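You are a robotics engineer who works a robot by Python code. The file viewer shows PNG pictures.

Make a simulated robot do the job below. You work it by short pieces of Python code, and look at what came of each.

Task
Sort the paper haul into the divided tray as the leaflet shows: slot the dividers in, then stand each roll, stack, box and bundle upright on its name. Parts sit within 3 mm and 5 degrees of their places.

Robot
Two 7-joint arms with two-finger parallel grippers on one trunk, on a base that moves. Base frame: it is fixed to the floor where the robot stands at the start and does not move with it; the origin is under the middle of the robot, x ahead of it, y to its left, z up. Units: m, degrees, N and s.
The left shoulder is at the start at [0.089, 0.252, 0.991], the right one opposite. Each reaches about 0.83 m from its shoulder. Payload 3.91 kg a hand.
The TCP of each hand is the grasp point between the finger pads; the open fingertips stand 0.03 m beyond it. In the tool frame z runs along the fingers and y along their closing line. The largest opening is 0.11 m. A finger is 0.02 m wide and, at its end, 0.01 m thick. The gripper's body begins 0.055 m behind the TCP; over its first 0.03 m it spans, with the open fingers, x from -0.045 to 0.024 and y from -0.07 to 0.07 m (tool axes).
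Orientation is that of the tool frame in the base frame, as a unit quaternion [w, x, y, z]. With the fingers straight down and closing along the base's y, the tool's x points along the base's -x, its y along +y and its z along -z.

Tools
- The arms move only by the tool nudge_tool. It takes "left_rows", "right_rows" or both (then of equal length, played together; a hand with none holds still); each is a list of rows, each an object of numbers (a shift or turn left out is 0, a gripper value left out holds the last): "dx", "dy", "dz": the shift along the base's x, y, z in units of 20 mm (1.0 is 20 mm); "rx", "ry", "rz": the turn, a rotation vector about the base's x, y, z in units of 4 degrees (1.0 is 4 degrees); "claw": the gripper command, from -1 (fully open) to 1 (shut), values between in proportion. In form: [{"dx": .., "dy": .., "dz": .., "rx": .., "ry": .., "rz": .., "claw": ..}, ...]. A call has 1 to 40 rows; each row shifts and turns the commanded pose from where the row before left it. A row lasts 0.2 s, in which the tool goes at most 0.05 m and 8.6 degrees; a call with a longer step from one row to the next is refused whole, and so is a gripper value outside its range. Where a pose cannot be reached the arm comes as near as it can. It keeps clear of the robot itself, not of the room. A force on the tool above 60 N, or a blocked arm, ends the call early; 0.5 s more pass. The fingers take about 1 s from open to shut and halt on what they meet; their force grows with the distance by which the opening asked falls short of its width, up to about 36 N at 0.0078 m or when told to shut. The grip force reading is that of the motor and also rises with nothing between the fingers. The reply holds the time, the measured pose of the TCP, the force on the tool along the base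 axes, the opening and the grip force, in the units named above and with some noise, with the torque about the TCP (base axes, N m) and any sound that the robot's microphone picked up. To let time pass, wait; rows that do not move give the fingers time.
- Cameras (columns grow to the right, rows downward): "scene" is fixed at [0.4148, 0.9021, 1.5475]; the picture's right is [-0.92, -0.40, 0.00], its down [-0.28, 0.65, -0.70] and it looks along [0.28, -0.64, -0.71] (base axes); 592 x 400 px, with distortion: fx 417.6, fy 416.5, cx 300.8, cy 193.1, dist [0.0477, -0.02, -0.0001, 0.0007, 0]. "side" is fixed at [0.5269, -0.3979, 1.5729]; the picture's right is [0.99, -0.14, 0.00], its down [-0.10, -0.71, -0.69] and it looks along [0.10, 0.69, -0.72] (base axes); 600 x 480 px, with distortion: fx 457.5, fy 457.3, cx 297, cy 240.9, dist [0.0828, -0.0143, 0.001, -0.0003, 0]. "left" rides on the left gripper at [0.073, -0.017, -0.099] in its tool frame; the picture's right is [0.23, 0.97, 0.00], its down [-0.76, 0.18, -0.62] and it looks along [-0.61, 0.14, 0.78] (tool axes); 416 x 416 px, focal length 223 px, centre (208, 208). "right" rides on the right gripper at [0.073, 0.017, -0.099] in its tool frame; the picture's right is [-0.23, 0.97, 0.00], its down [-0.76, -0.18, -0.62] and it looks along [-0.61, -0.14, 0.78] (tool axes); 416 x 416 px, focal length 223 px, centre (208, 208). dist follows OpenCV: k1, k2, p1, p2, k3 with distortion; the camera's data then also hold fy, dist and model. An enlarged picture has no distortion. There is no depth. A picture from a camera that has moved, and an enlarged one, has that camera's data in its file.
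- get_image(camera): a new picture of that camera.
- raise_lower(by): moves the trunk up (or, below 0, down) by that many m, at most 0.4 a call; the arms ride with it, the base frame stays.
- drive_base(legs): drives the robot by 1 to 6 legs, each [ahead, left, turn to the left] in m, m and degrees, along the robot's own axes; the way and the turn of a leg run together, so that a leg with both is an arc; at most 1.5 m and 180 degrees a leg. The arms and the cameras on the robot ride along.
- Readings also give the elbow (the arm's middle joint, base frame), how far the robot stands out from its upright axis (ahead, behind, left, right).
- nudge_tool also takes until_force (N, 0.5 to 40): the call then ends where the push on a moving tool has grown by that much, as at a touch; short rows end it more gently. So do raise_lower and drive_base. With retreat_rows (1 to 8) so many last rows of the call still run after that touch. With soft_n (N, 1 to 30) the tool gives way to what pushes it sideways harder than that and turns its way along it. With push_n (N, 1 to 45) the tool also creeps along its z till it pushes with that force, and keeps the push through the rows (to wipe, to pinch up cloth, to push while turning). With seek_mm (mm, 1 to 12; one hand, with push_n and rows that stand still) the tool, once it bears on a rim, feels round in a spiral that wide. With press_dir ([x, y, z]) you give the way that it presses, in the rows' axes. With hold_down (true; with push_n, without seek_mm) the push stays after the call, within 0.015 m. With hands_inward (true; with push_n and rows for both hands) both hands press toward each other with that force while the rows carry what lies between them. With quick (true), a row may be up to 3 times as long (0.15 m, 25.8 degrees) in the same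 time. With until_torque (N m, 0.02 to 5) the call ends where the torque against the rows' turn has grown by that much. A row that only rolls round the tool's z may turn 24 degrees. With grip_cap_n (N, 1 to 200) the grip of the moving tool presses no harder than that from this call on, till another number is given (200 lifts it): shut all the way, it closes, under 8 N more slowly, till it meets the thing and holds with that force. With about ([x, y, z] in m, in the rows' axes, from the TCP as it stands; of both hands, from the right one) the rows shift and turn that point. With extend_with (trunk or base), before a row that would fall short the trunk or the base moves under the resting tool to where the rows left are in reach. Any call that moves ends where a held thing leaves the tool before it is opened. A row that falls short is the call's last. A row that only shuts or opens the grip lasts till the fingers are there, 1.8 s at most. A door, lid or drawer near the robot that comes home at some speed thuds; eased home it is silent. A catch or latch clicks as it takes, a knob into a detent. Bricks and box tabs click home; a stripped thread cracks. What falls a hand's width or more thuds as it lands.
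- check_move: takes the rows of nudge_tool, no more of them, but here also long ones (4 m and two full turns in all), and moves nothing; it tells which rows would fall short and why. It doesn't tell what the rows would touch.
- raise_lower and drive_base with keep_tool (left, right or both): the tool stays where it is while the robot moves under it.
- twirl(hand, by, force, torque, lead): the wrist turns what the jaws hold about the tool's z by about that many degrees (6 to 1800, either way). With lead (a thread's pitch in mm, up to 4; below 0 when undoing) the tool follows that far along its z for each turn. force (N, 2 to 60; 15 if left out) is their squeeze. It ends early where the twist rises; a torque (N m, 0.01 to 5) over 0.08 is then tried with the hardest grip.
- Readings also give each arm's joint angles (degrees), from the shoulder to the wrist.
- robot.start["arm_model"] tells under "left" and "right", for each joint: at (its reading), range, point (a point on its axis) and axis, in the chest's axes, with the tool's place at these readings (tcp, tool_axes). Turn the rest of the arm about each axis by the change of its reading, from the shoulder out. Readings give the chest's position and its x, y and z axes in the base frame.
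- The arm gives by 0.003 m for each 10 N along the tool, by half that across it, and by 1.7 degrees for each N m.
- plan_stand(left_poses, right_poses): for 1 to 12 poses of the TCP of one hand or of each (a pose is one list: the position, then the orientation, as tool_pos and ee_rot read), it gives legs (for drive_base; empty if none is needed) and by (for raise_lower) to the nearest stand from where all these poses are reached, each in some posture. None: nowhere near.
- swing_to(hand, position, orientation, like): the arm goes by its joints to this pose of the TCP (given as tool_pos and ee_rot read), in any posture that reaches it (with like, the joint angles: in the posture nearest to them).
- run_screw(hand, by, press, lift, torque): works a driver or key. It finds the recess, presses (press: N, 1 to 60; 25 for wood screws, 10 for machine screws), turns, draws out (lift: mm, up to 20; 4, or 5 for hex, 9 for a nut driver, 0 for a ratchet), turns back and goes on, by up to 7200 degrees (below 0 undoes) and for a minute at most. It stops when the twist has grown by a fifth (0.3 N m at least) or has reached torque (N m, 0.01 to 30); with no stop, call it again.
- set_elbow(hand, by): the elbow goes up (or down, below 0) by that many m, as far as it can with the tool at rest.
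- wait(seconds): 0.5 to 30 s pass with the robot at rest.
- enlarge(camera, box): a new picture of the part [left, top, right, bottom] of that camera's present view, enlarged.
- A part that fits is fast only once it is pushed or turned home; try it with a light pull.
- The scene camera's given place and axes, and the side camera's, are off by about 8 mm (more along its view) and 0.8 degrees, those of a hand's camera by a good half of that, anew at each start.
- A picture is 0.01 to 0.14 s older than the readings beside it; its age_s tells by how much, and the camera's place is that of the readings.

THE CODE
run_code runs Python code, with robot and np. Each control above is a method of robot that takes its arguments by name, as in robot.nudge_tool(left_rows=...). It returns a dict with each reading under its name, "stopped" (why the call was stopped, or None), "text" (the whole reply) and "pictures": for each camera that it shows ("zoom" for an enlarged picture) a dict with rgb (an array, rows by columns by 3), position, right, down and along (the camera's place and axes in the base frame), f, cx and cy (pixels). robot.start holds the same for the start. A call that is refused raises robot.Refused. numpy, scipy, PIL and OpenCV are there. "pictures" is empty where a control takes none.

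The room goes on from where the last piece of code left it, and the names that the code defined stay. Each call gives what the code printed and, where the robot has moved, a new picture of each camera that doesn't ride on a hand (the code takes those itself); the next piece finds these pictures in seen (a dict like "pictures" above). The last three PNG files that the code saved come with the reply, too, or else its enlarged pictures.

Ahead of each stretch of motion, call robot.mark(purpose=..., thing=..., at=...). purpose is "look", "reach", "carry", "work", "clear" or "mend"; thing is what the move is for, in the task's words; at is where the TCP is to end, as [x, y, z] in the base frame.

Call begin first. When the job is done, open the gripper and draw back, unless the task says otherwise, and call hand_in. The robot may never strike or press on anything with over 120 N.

Request:
begin()

```text
The code runs in /workdir/runs/start0.
t: 0.0
left_tool_pos: [0.3214, 0.3823, 1.0867]
left_ee_rot: [0.0, 0.001, 1.0, 0.0]
left_wrist_force: [0.3, 0.6, -0.6]
left_torque: [0.0, 0.01, 0.0]
left_width: 0.1099
left_grasp_force: 0.1
left_joint angles: [44.1, 115.2, 32.7, 116.2, -46.6, 110.6, -139.7]
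left_elbow: [0.0935, 0.5458, 1.1501]
right_tool_pos: [0.3605, 0.0611, 1.0563]
right_ee_rot: [0.001, 0.0, 1.0, 0.0]
right_wrist_force: [1.0, 0.1, -1.1]
right_torque: [-0.01, 0.0, 0.02]
right_width: 0.11
right_grasp_force: 0.0
right_joint angles: [143.8, -2.5, -61.7, 92.7, 110.8, -115.2, 104.3]
right_elbow: [0.4021, -0.2117, 1.1055]
trunk travel left (down, up): [-0.25, 0.264]
robot x, y, heading: [-0.0023, 0.0001, 0.2]
stands out: [0.468, 0.321, 0.626, 0.315]
chest position: [0.0733, 0.0005, 1.0041]
chest axes: [[0.8068, 0.0, -0.5908], [0.0, 1.0, 0.0], [0.5908, 0.0, 0.8068]]
at 0 s; pictures: scene, side
```

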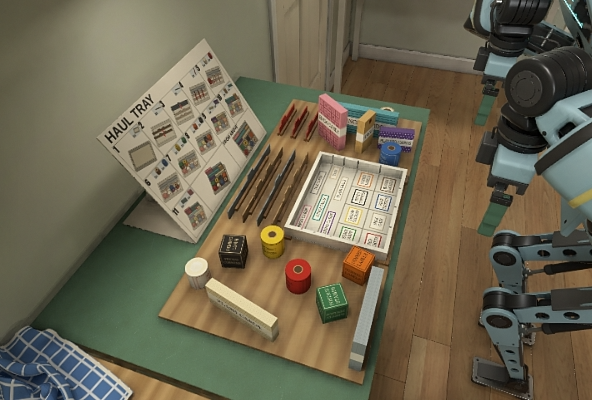

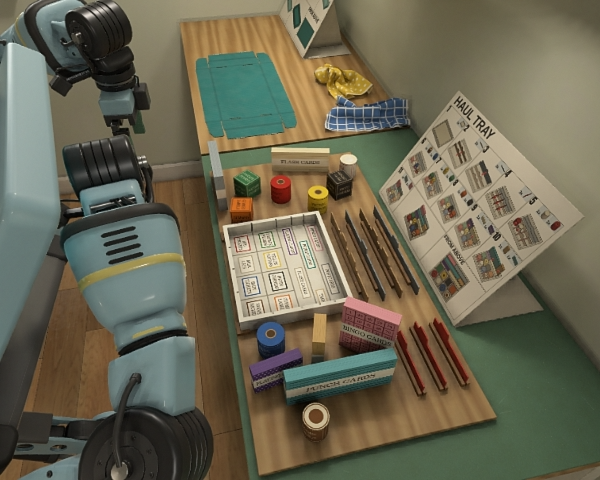

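```python
from PIL import Image
import cv2, json
print(robot.start.keys())
for k,v in robot.start.items():
    if k not in('pictures',): print(k, v)
def save(p,name,scale=1):
    im=Image.fromarray(p['rgb'])
    if scale!=1: im=im.resize((int(im.width*scale),int(im.height*scale)),Image.LANCZOS)
    im.save(name)
r=robot.enlarge(camera='scene',box=[90,30,275,250])
z=r['pictures']['zoom']; print({k:(v if k!='rgb' else v.shape) for k,v in z.items()}); save(z,'a.png')
r=robot.enlarge(camera='side',box=[375,85,590,330])
z=r['pictures']['zoom']; print({k:(v if k!='rgb' else v.shape) for k,v in z.items()}); save(z,'b.png')
```

```text
dict_keys(['stopped', 'text', 't', 'left_tool_pos', 'left_ee_rot', 'left_wrist_force', 'left_torque', 'left_width', 'left_grasp_force', 'left_joint angles', 'left_elbow', 'right_tool_pos', 'right_ee_rot', 'right_wrist_force', 'right_torque', 'right_width', 'right_grasp_force', 'right_joint angles', 'right_elbow', 'trunk travel left (down, up)', 'robot x, y, heading', 'stands out', 'chest position', 'chest axes', 'pictures', 'arm_model'])
stopped None
text t: 0.0
left_tool_pos: [0.3214, 0.3823, 1.0867]
left_ee_rot: [0.0, 0.001, 1.0, 0.0]
left_wrist_force: [0.3, 0.6, -0.6]
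left_torque: [0.0, 0.01, 0.0]
left_width: 0.1099
left_grasp_force: 0.1
left_joint angles: [44.1, 115.2, 32.7, 116.2, -46.6, 110.6, -139.7]
left_elbow: [0.0935, 0.5458, 1.1501]
right_tool_pos: [0.3605, 0.0611, 1.0563]
right_ee_rot: [0.001, 0.0, 1.0, 0.0]
right_wrist_force: [1.0, 0.1, -1.1]
right_torque: [-0.01, 0.0, 0.02]
right_width: 0.11
right_grasp_force: 0.0
right_joint angles: [143.8, -2.5, -61.7, 92.7, 110.8, -115.2, 104.3]
right_elbow: [0.4021, -0.2117, 1.1055]
trunk travel left (down, up): [-0.25, 0.264]
robot x, y, heading: [-0.0023, 0.0001, 0.2]
stands out: [0.468, 0.321, 0.626, 0.315]
chest position: [0.0733, 0.0005, 1.0041]
chest axes: [[0.8068, 0.0, -0.5908], [0.0, 1.0, 0.0], [0.5908, 0.0, 0.8068]]
t 0.0
left_tool_pos [0.3214, 0.3823, 1.0867]
left_ee_rot [0.0, 0.001, 1.0, 0.0]
left_wrist_force [0.3, 0.6, -0.6]
left_torque [0.0, 0.01, 0.0]
left_width 0.1099
left_grasp_force 0.1
left_joint angles [44.1, 115.2, 32.7, 116.2, -46.6, 110.6, -139.7]
left_elbow [0.0935, 0.5458, 1.1501]
right_tool_pos [0.3605, 0.0611, 1.0563]
right_ee_rot [0.001, 0.0, 1.0, 0.0]
right_wrist_force [1.0, 0.1, -1.1]
right_torque [-0.01, 0.0, 0.02]
right_width 0.11
right_grasp_force 0.0
right_joint angles [143.8, -2.5, -61.7, 92.7, 110.8, -115.2, 104.3]
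right_elbow [0.4021, -0.2117, 1.1055]
trunk travel left (down, up) [-0.25, 0.264]
robot x, y, heading [-0.0023, 0.0001, 0.2]
stands out [0.468, 0.321, 0.626, 0.315]
chest position [0.0733, 0.0005, 1.0041]
chest axes [[0.8068, 0.0, -0.5908], [0.0, 1.0, 0.0], [0.5908, 0.0, 0.8068]]
arm_model {'left': {'at': [44.06, 115.19, 32.71, 116.17, -46.64, 110.61, -139.68], 'range': [[-66.0, 170.0], [-23.0, 147.0], [-147.0, 147.0], [2.0, 144.0], [-164.0, 164.0], [-115.0, 115.0], [-172.0, 172.0]], 'point': [[0.02, 0.182, 0.0], [0.02, 0.252, 0.0], [-0.0096, 0.3423, 0.0305], [-0.0706, 0.5462, 0.1299], [-0.0389, 0.508, 0.2199], [0.038, 0.3816, 0.3673], [0.0705, 0.3816, 0.3229]], 'axis': [[0.0, -1.0, 0.0], [0.7186, 0.0, 0.6955], [0.296, -0.9049, -0.3058], [0.9178, 0.3581, -0.1713], [-0.368, 0.6055, -0.7057], [0.5219, 0.7626, 0.3822], [-0.5908, -0.0001, 0.8068]], 'slides': [False, False, False, False, False, False, False], 'tcp': [0.1503, 0.3816, 0.214], 'tool_axes': [[-0.8068, -0.0003, -0.5908], [-0.0003, 1.0, -0.0001], [0.5908, 0.0001, -0.8068]]}, 'right': {'at': [143.81, -2.5, -61.71, 92.72, 110.82, -115.16, 104.35], 'range': [[-66.0, 170.0], [-23.0, 147.0], [-147.0, 147.0], [2.0, 144.0], [-164.0, 164.0], [-115.0, 115.0], [-172.0, 172.0]], 'point': [[0.02, -0.182, 0.0], [0.02, -0.252, 0.0], [0.0789, -0.2476, 0.0805], [0.2042, -0.2111, 0.2758], [0.1788, -0.1224, 0.321], [0.0884, 0.0608, 0.3649], [0.1209, 0.0608, 0.3206]], 'axis': [[0.0, -1.0, 0.0], [0.807, 0.0, -0.5905], [0.5899, 0.0436, 0.8063], [-0.6985, -0.4734, 0.5367], [-0.4326, 0.8767, 0.2103], [0.7811, 0.248, 0.5731], [0.5915, 0.0003, -0.8063]], 'slides': [False, False, False, False, False, False, False], 'tcp': [0.2008, 0.0608, 0.2117], 'tool_axes': [[-0.8063, -0.0001, -0.5915], [-0.0003, 1.0, 0.0002], [0.5915, 0.0003, -0.8063]]}}
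{'position': array([0.4148, 0.9021, 1.5475]), 'right': array([-0.9175, -0.3977,  0.    ]), 'down': array([-0.283 ,  0.6529, -0.7025]), 'along': array([ 0.2794, -0.6446, -0.7117]), 'f': 759.2, 'cx': 508.9, 'cy': 295.2, 'age_s': 0.071, 'rgb': (399, 592, 3)}
{'position': array([ 0.5269, -0.3979,  1.5729]), 'right': array([ 0.9904, -0.1385,  0.    ]), 'down': array([-0.0996, -0.712 , -0.695 ]), 'along': array([ 0.0963,  0.6884, -0.719 ]), 'f': 901.4, 'cx': 13.8, 'cy': 304.0, 'age_s': 0.094, 'rgb': (479, 600, 3)}
at 0 s; pictures: a.png, b.png
```

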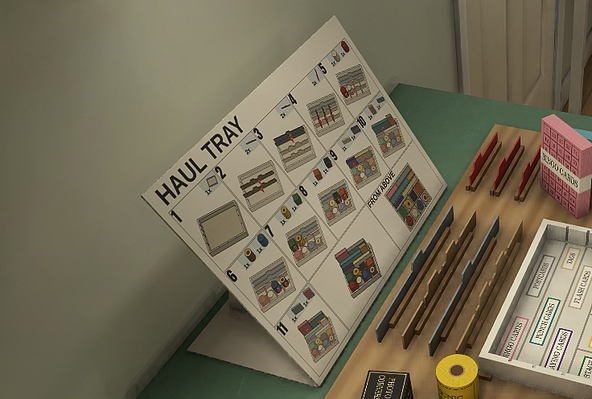

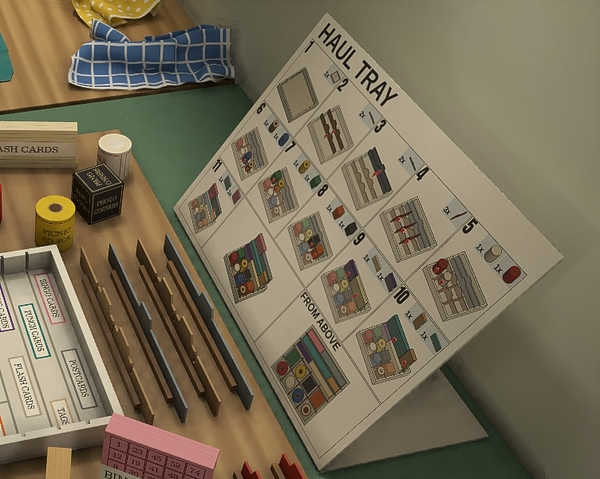

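```python
def Rcam(p): return np.array([p['right'],p['down'],p['along']],float)
def proj(p,P):
    P=np.asarray(P,float); q=(P-np.array(p['position']))@Rcam(p).T
    return np.stack([p['f']*q[...,0]/q[...,2]+p['cx'],p['f']*q[...,1]/q[...,2]+p['cy']],-1)
def ray(p,uv):
    uv=np.asarray(uv,float)
    d=np.stack([(uv[...,0]-p['cx'])/p['f'],(uv[...,1]-p['cy'])/p['f'],np.ones(uv.shape[:-1])],-1)@np.linalg.inv(Rcam(p)).T
    return d
def atz(p,uv,z):
    d=ray(p,uv); o=np.array(p['position'],float)
    return o+d*((z-o[2])/d[...,2])[...,None]
def mosaic(cam,box,S=6,avg=1):
    W,H={'scene':(592,400),'side':(600,480)}.get(cam,(416,416))
    f0,cx0,cy0={'scene':(417.6,300.8,193.1),'side':(457.5,297,240.9)}.get(cam,(223,208,208))
    F=f0*S; CX=(cx0-box[0])*S; CY=(cy0-box[1])*S
    w=int((box[2]-box[0])*S);h=int((box[3]-box[1])*S)
    acc=np.zeros((h,w,3),np.float32);wt=np.zeros((h,w),np.float32)
    bw,bh=W/S,H/S
    nx=max(1,int(np.ceil((box[2]-box[0]-bw)/(bw*0.85)))+1); ny=max(1,int(np.ceil((box[3]-box[1]-bh)/(bh*0.85)))+1)
    for x in np.linspace(box[0],max(box[0],box[2]-bw),nx):
        for y in np.linspace(box[1],max(box[1],box[3]-bh),ny):
          for _ in range(avg):
            z=robot.enlarge(camera=cam,box=[float(x),float(y),float(min(W,x+bw)),float(min(H,y+bh))])['pictures']['zoom']
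            s=F/z['f']
            M=np.array([[s,0,CX-s*z['cx']],[0,s,CY-s*z['cy']]])
            hh,ww=z['rgb'].shape[:2]
            m=np.minimum.outer(np.minimum(np.arange(hh),np.arange(hh)[::-1]),np.minimum(np.arange(ww),np.arange(ww)[::-1])).astype(np.float32)
            m=np.clip(m/20,0,1)
            a=cv2.warpAffine(z['rgb'].astype(np.float32),M,(w,h),flags=cv2.INTER_CUBIC,borderMode=cv2.BORDER_REPLICATE); mm=cv2.warpAffine(m,M,(w,h))
            acc+=a*mm[...,None];wt+=mm
    out=dict(z); out['rgb']=np.clip(acc/np.maximum(wt,1e-6)[...,None],0,255).astype(np.uint8); out['f']=F;out['cx']=CX;out['cy']=CY
    return out
import time
t0=time.time()
MS=mosaic('scene',[90,30,440,398],avg=2); MD=mosaic('side',[190,85,590,478],avg=2)
print(time.time()-t0, MS['rgb'].shape,MD['rgb'].shape)
save(MS,'a.png',0.6);save(MD,'b.png',0.6)
```

```text
183.41999292373657 (2208, 2100, 3) (2358, 2400, 3)
at 0 s; pictures: a.png, b.png
```

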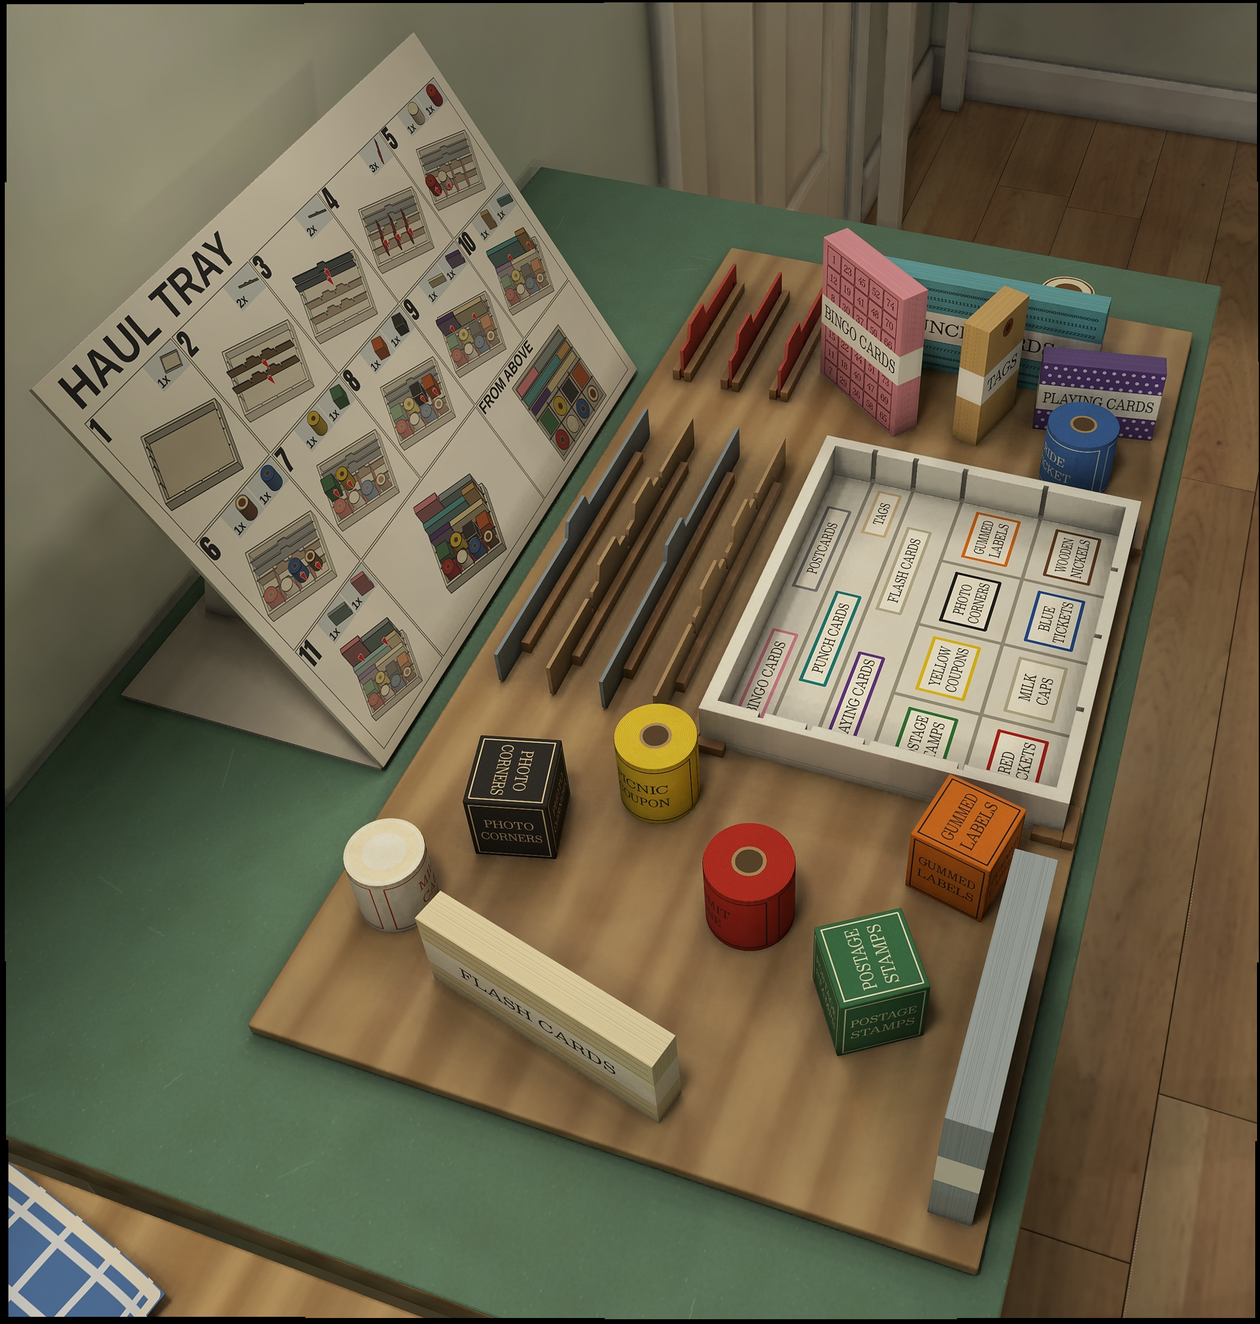

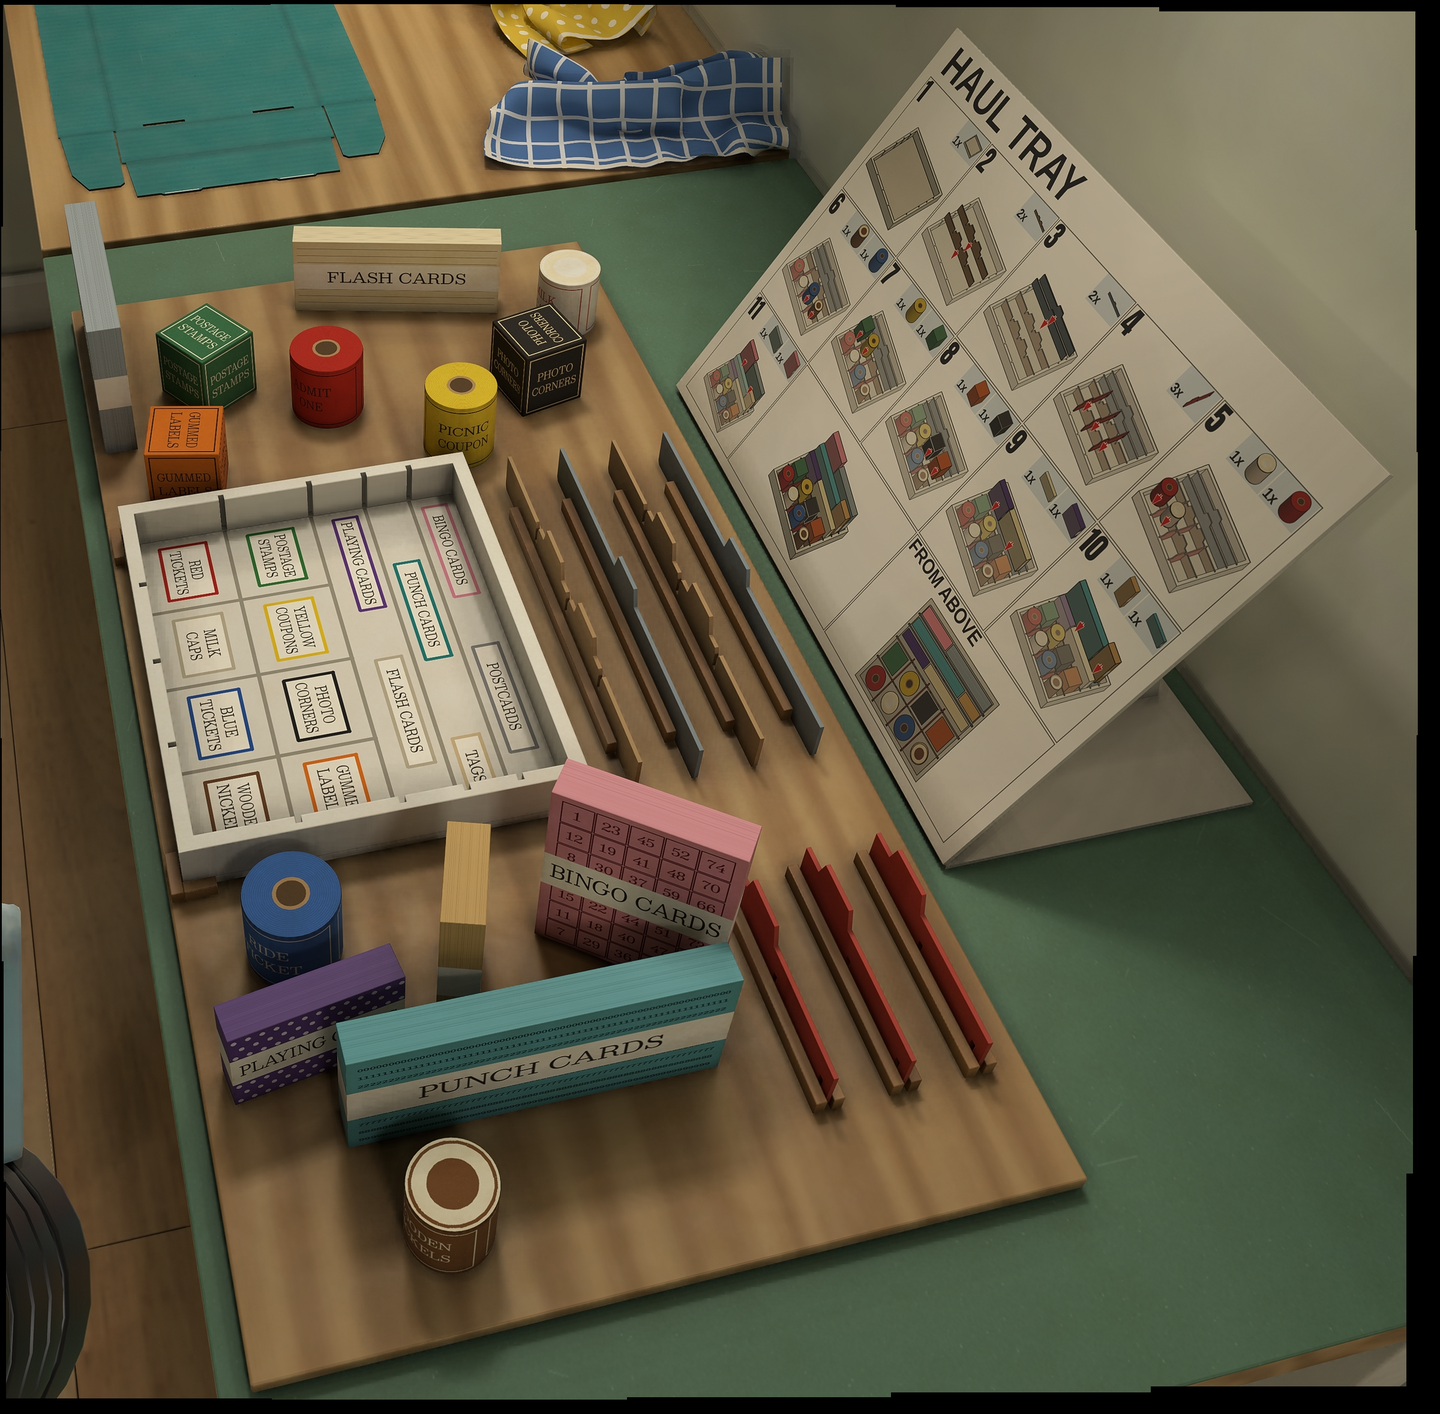

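```python
import pickle
pickle.dump((MS,MD),open('mos0.pkl','wb'))
def rect(p,c,w,h):
    H=cv2.getPerspectiveTransform(np.float32(c),np.float32([[0,0],[w,0],[w,h],[0,h]]))
    return cv2.warpPerspective(p['rgb'],H,(w,h),flags=cv2.INTER_CUBIC)
A=rect(MS,np.array([[30,390],[414,33],[637,372],[385,767]])/0.6,2000,1500)
B=rect(MD,np.array([[957,29],[1390,474],[947,864],[678,386]])/0.6,2000,1500)
Image.fromarray(np.clip(A*1.4,0,255).astype(np.uint8)).save('a.png');Image.fromarray(np.clip(B*1.4,0,255).astype(np.uint8)).save('b.png')
```

```text
at 0 s; pictures: a.png, b.png
```

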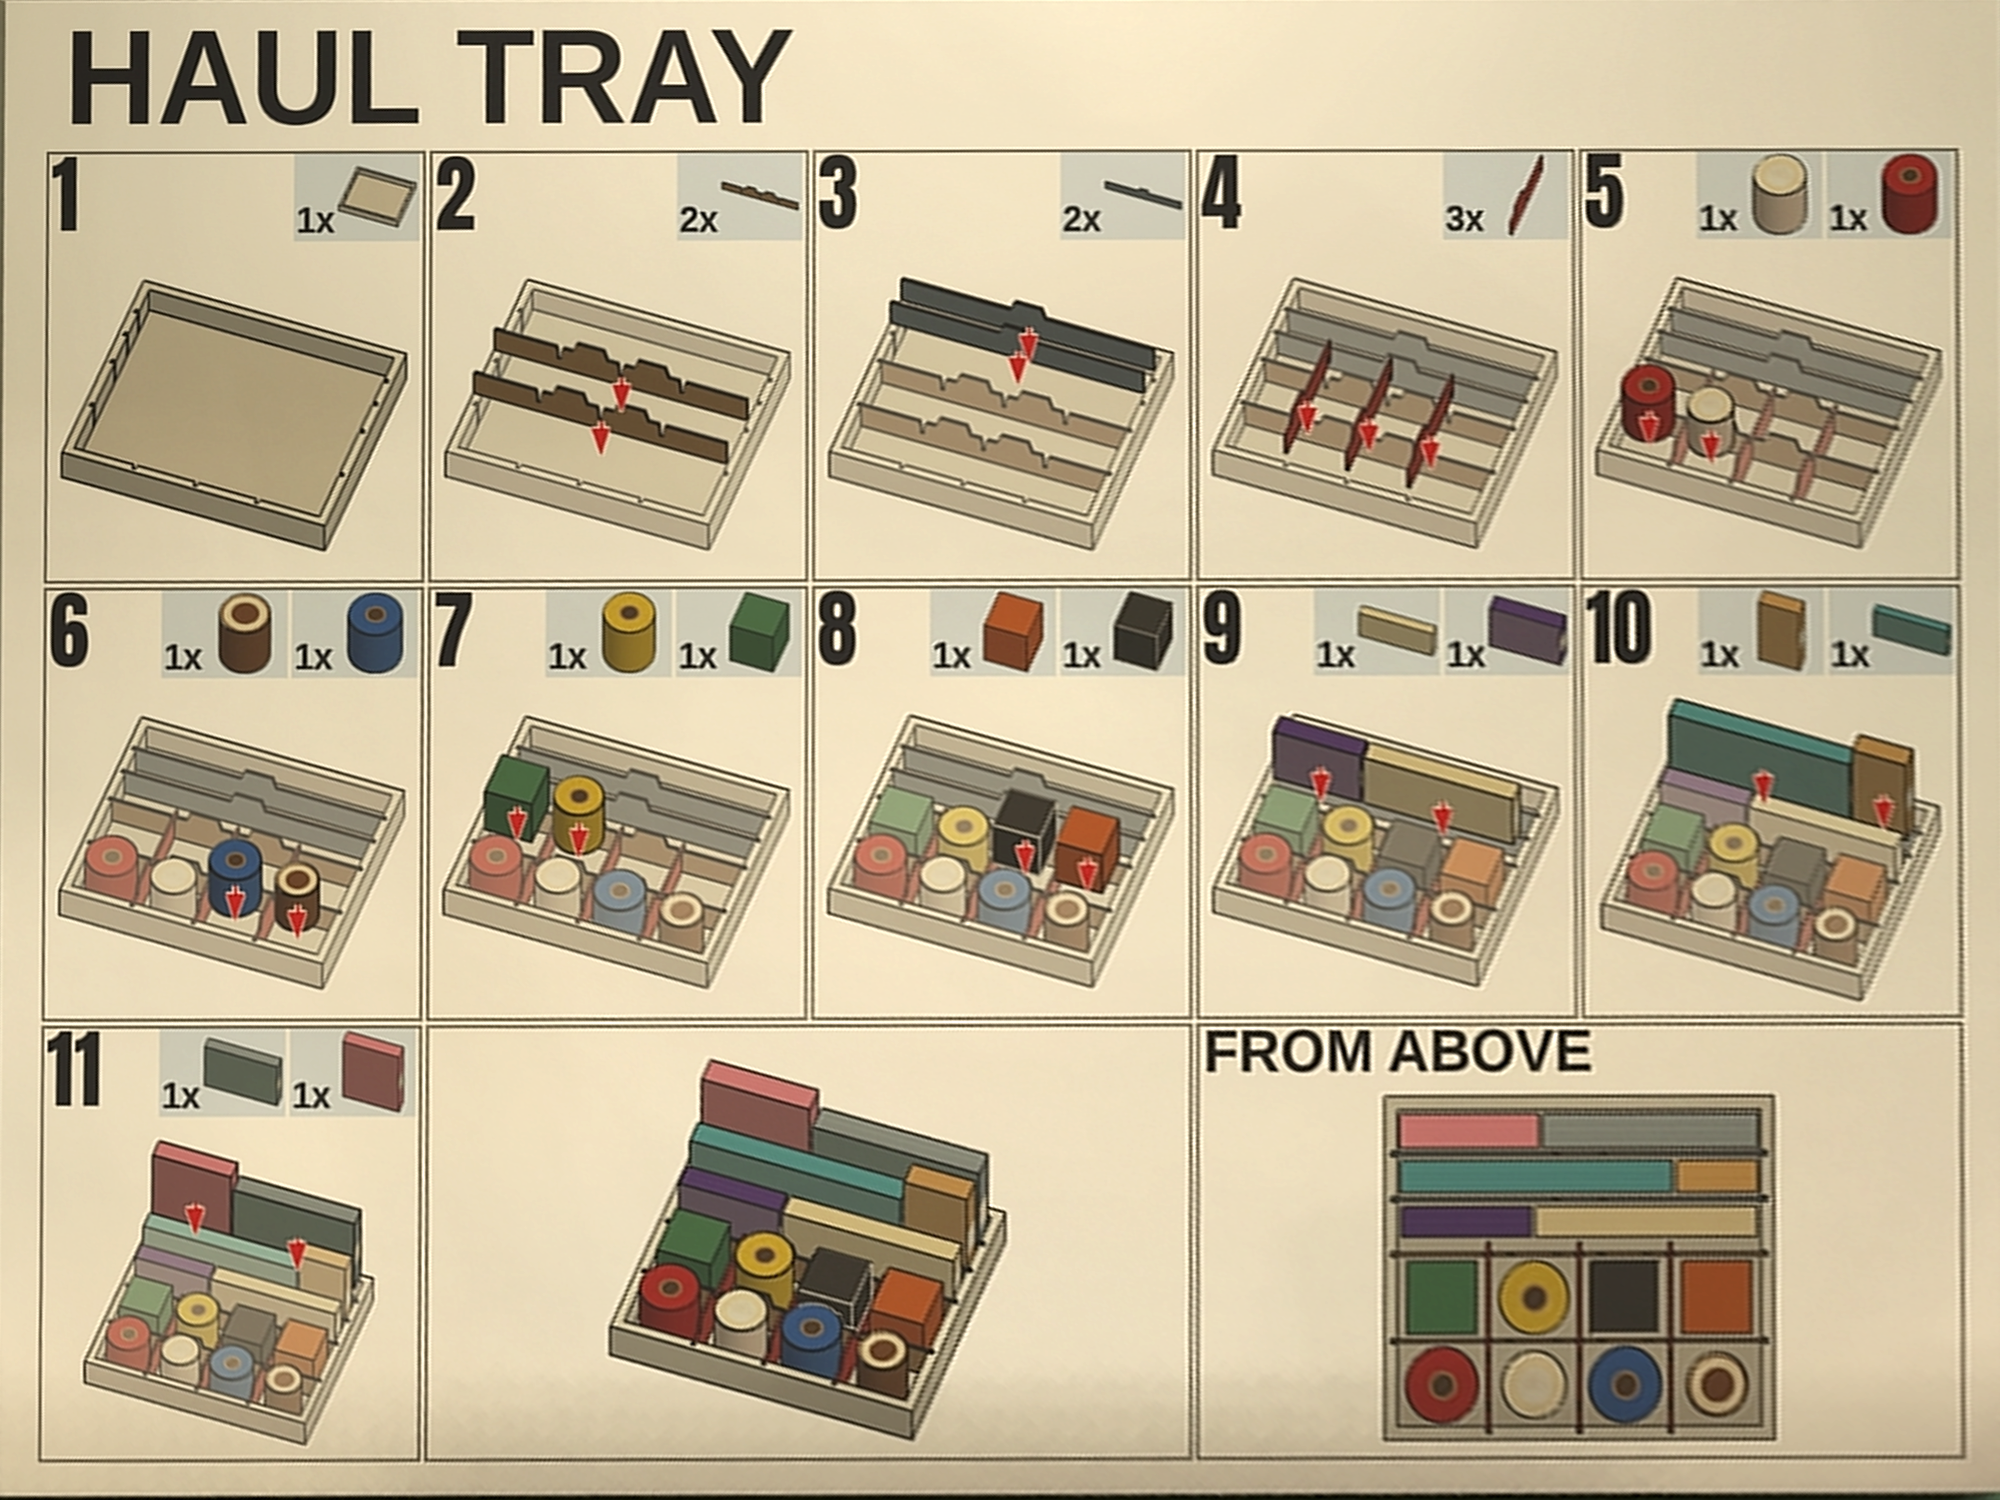

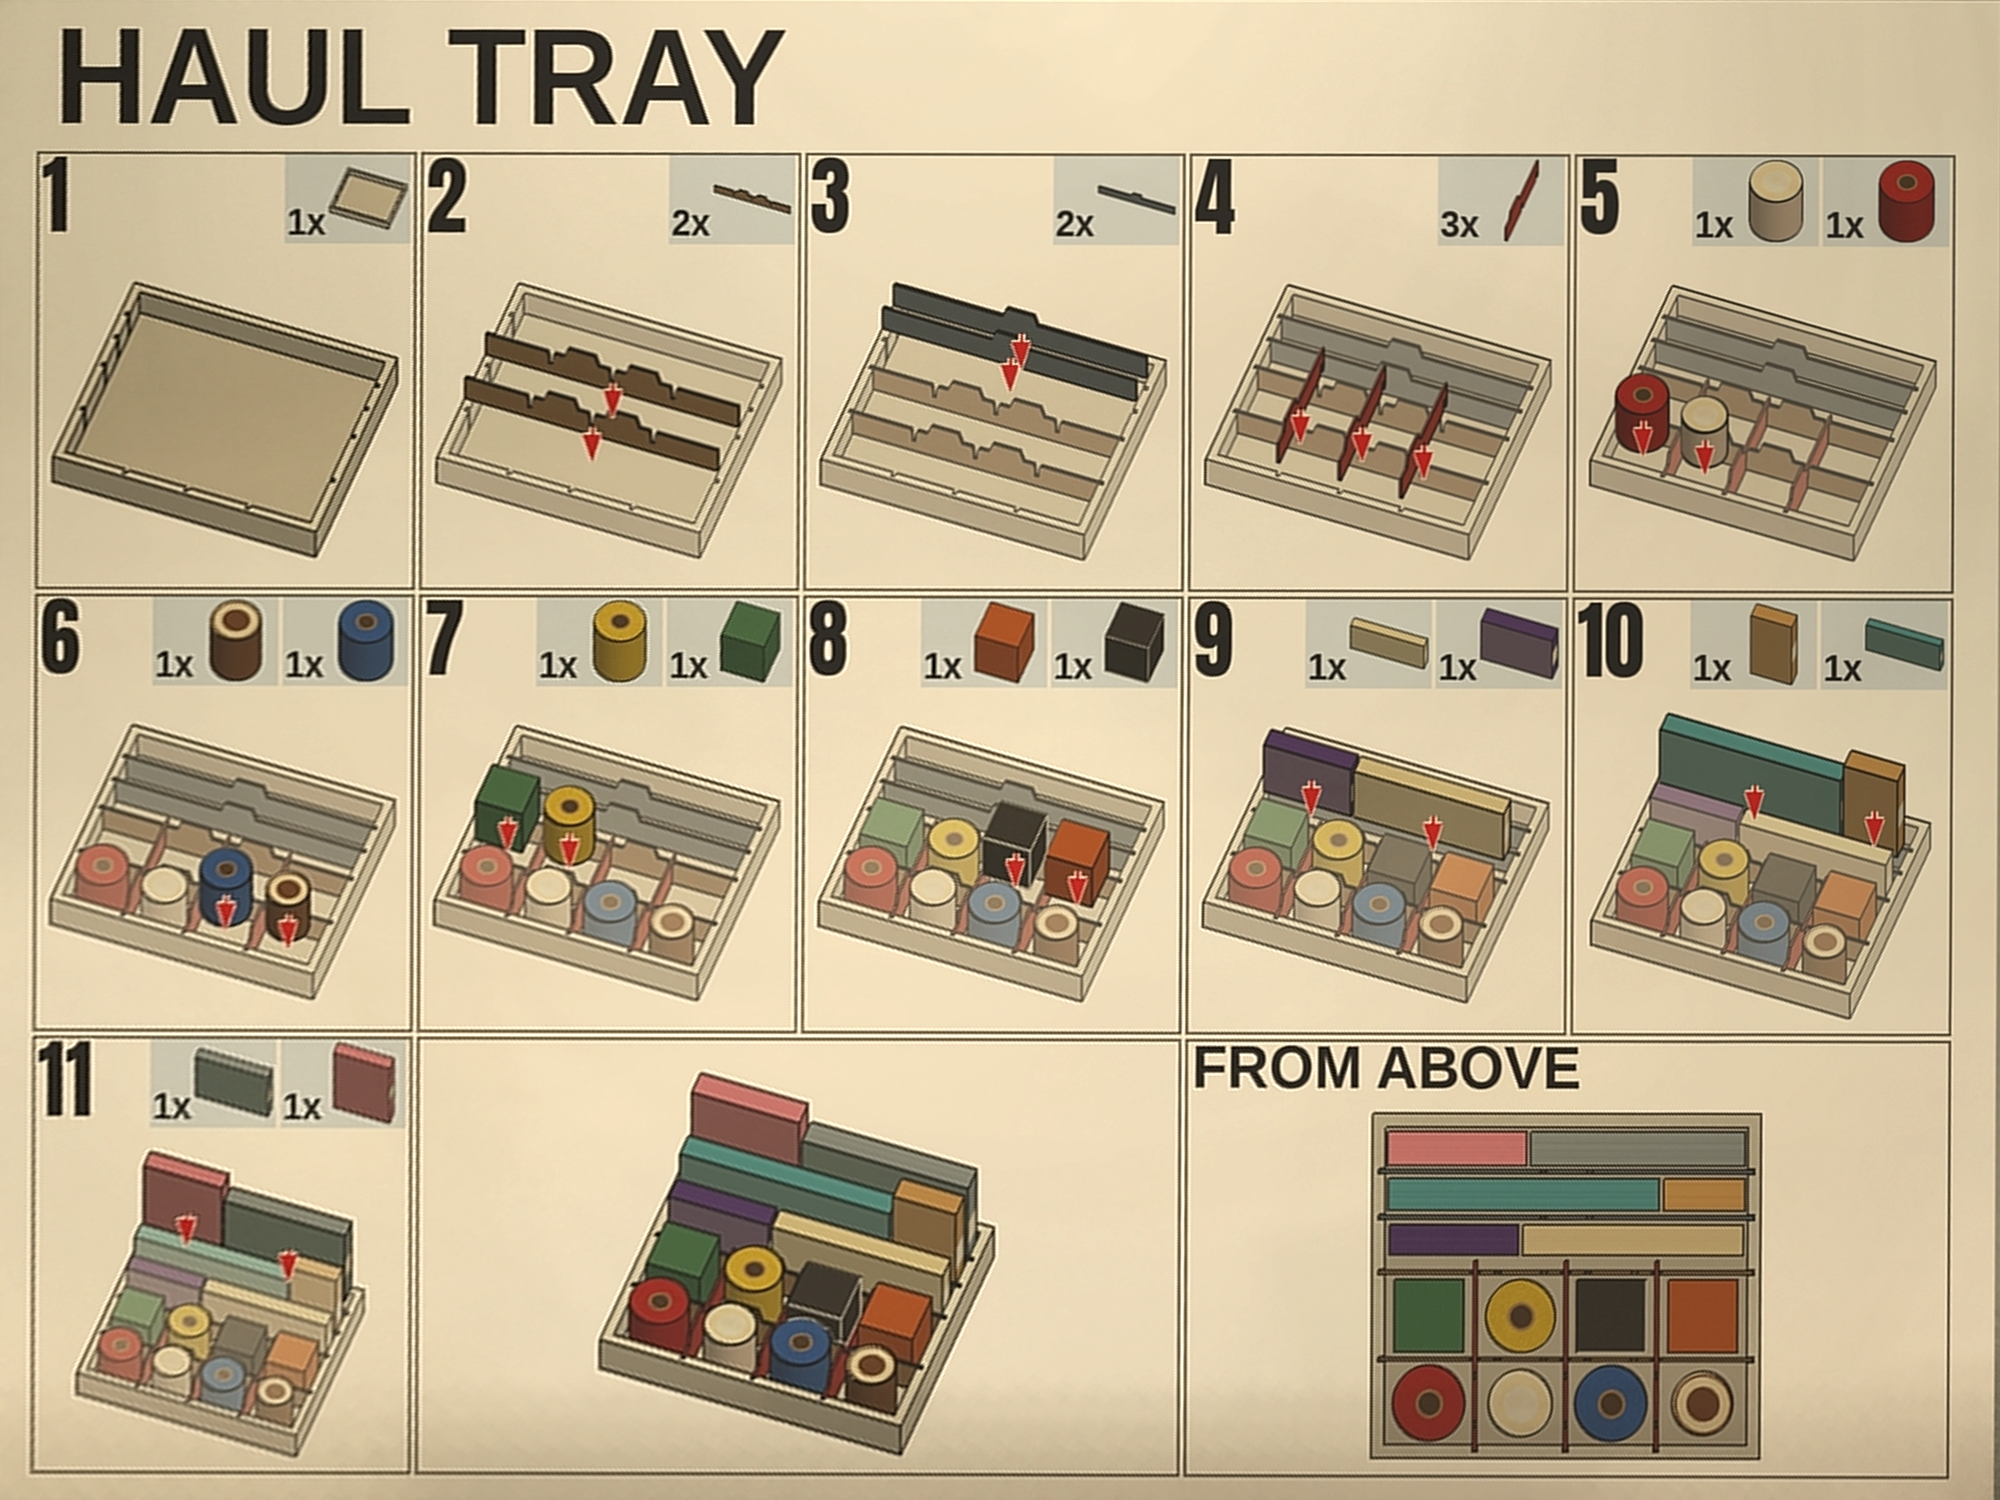

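```python
def crop(p,box,name,scale=2,gain=1.3,grid=50,pts=None,lines=None):
    x0,y0,x1,y1=[int(round(b)) for b in box]
    a=p['rgb']; H,W=a.shape[:2]
    M=np.array([[scale,0,-x0*scale],[0,scale,-y0*scale]],float)
    im=cv2.warpAffine(a,M,(int((x1-x0)*scale),int((y1-y0)*scale)),flags=cv2.INTER_CUBIC)
    im=np.clip(255*(im/255.*gain)**0.85,0,255).astype(np.uint8).copy()
    if grid:
        for x in range((x0//grid+1)*grid,x1,grid):
            X=int((x-x0)*scale); cv2.line(im,(X,0),(X,10),(0,255,255),1); cv2.putText(im,str(x),(X+2,20),0,0.4,(0,255,255),1)
        for y in range((y0//grid+1)*grid,y1,grid):
            Y=int((y-y0)*scale); cv2.line(im,(0,Y),(10,Y),(0,255,255),1); cv2.putText(im,str(y),(12,Y+4),0,0.4,(0,255,255),1)
    if lines is not None:
        for L in lines:
            L=np.asarray(L); q=((L-[x0,y0])*scale*16).astype(np.int32)
            cv2.polylines(im,[q],False,(0,255,0),1,cv2.LINE_AA,4)
    if pts is not None:
        for P in pts:
            q=((np.asarray(P)-[x0,y0])*scale*16).astype(int)
            cv2.circle(im,(int(q[0]),int(q[1])),48,(255,0,255),1,cv2.LINE_AA,4)
    if name: Image.fromarray(im).save(name)
    return im
crop(MS,[800,380,1400,1220],'a.png',2);crop(MD,[800,700,1420,1330],'b.png',2.5);crop(MD,[1180,1350,1720,1880],'c.png',2.5);
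```

```text
at 0 s; pictures: a.png, b.png, c.png
```

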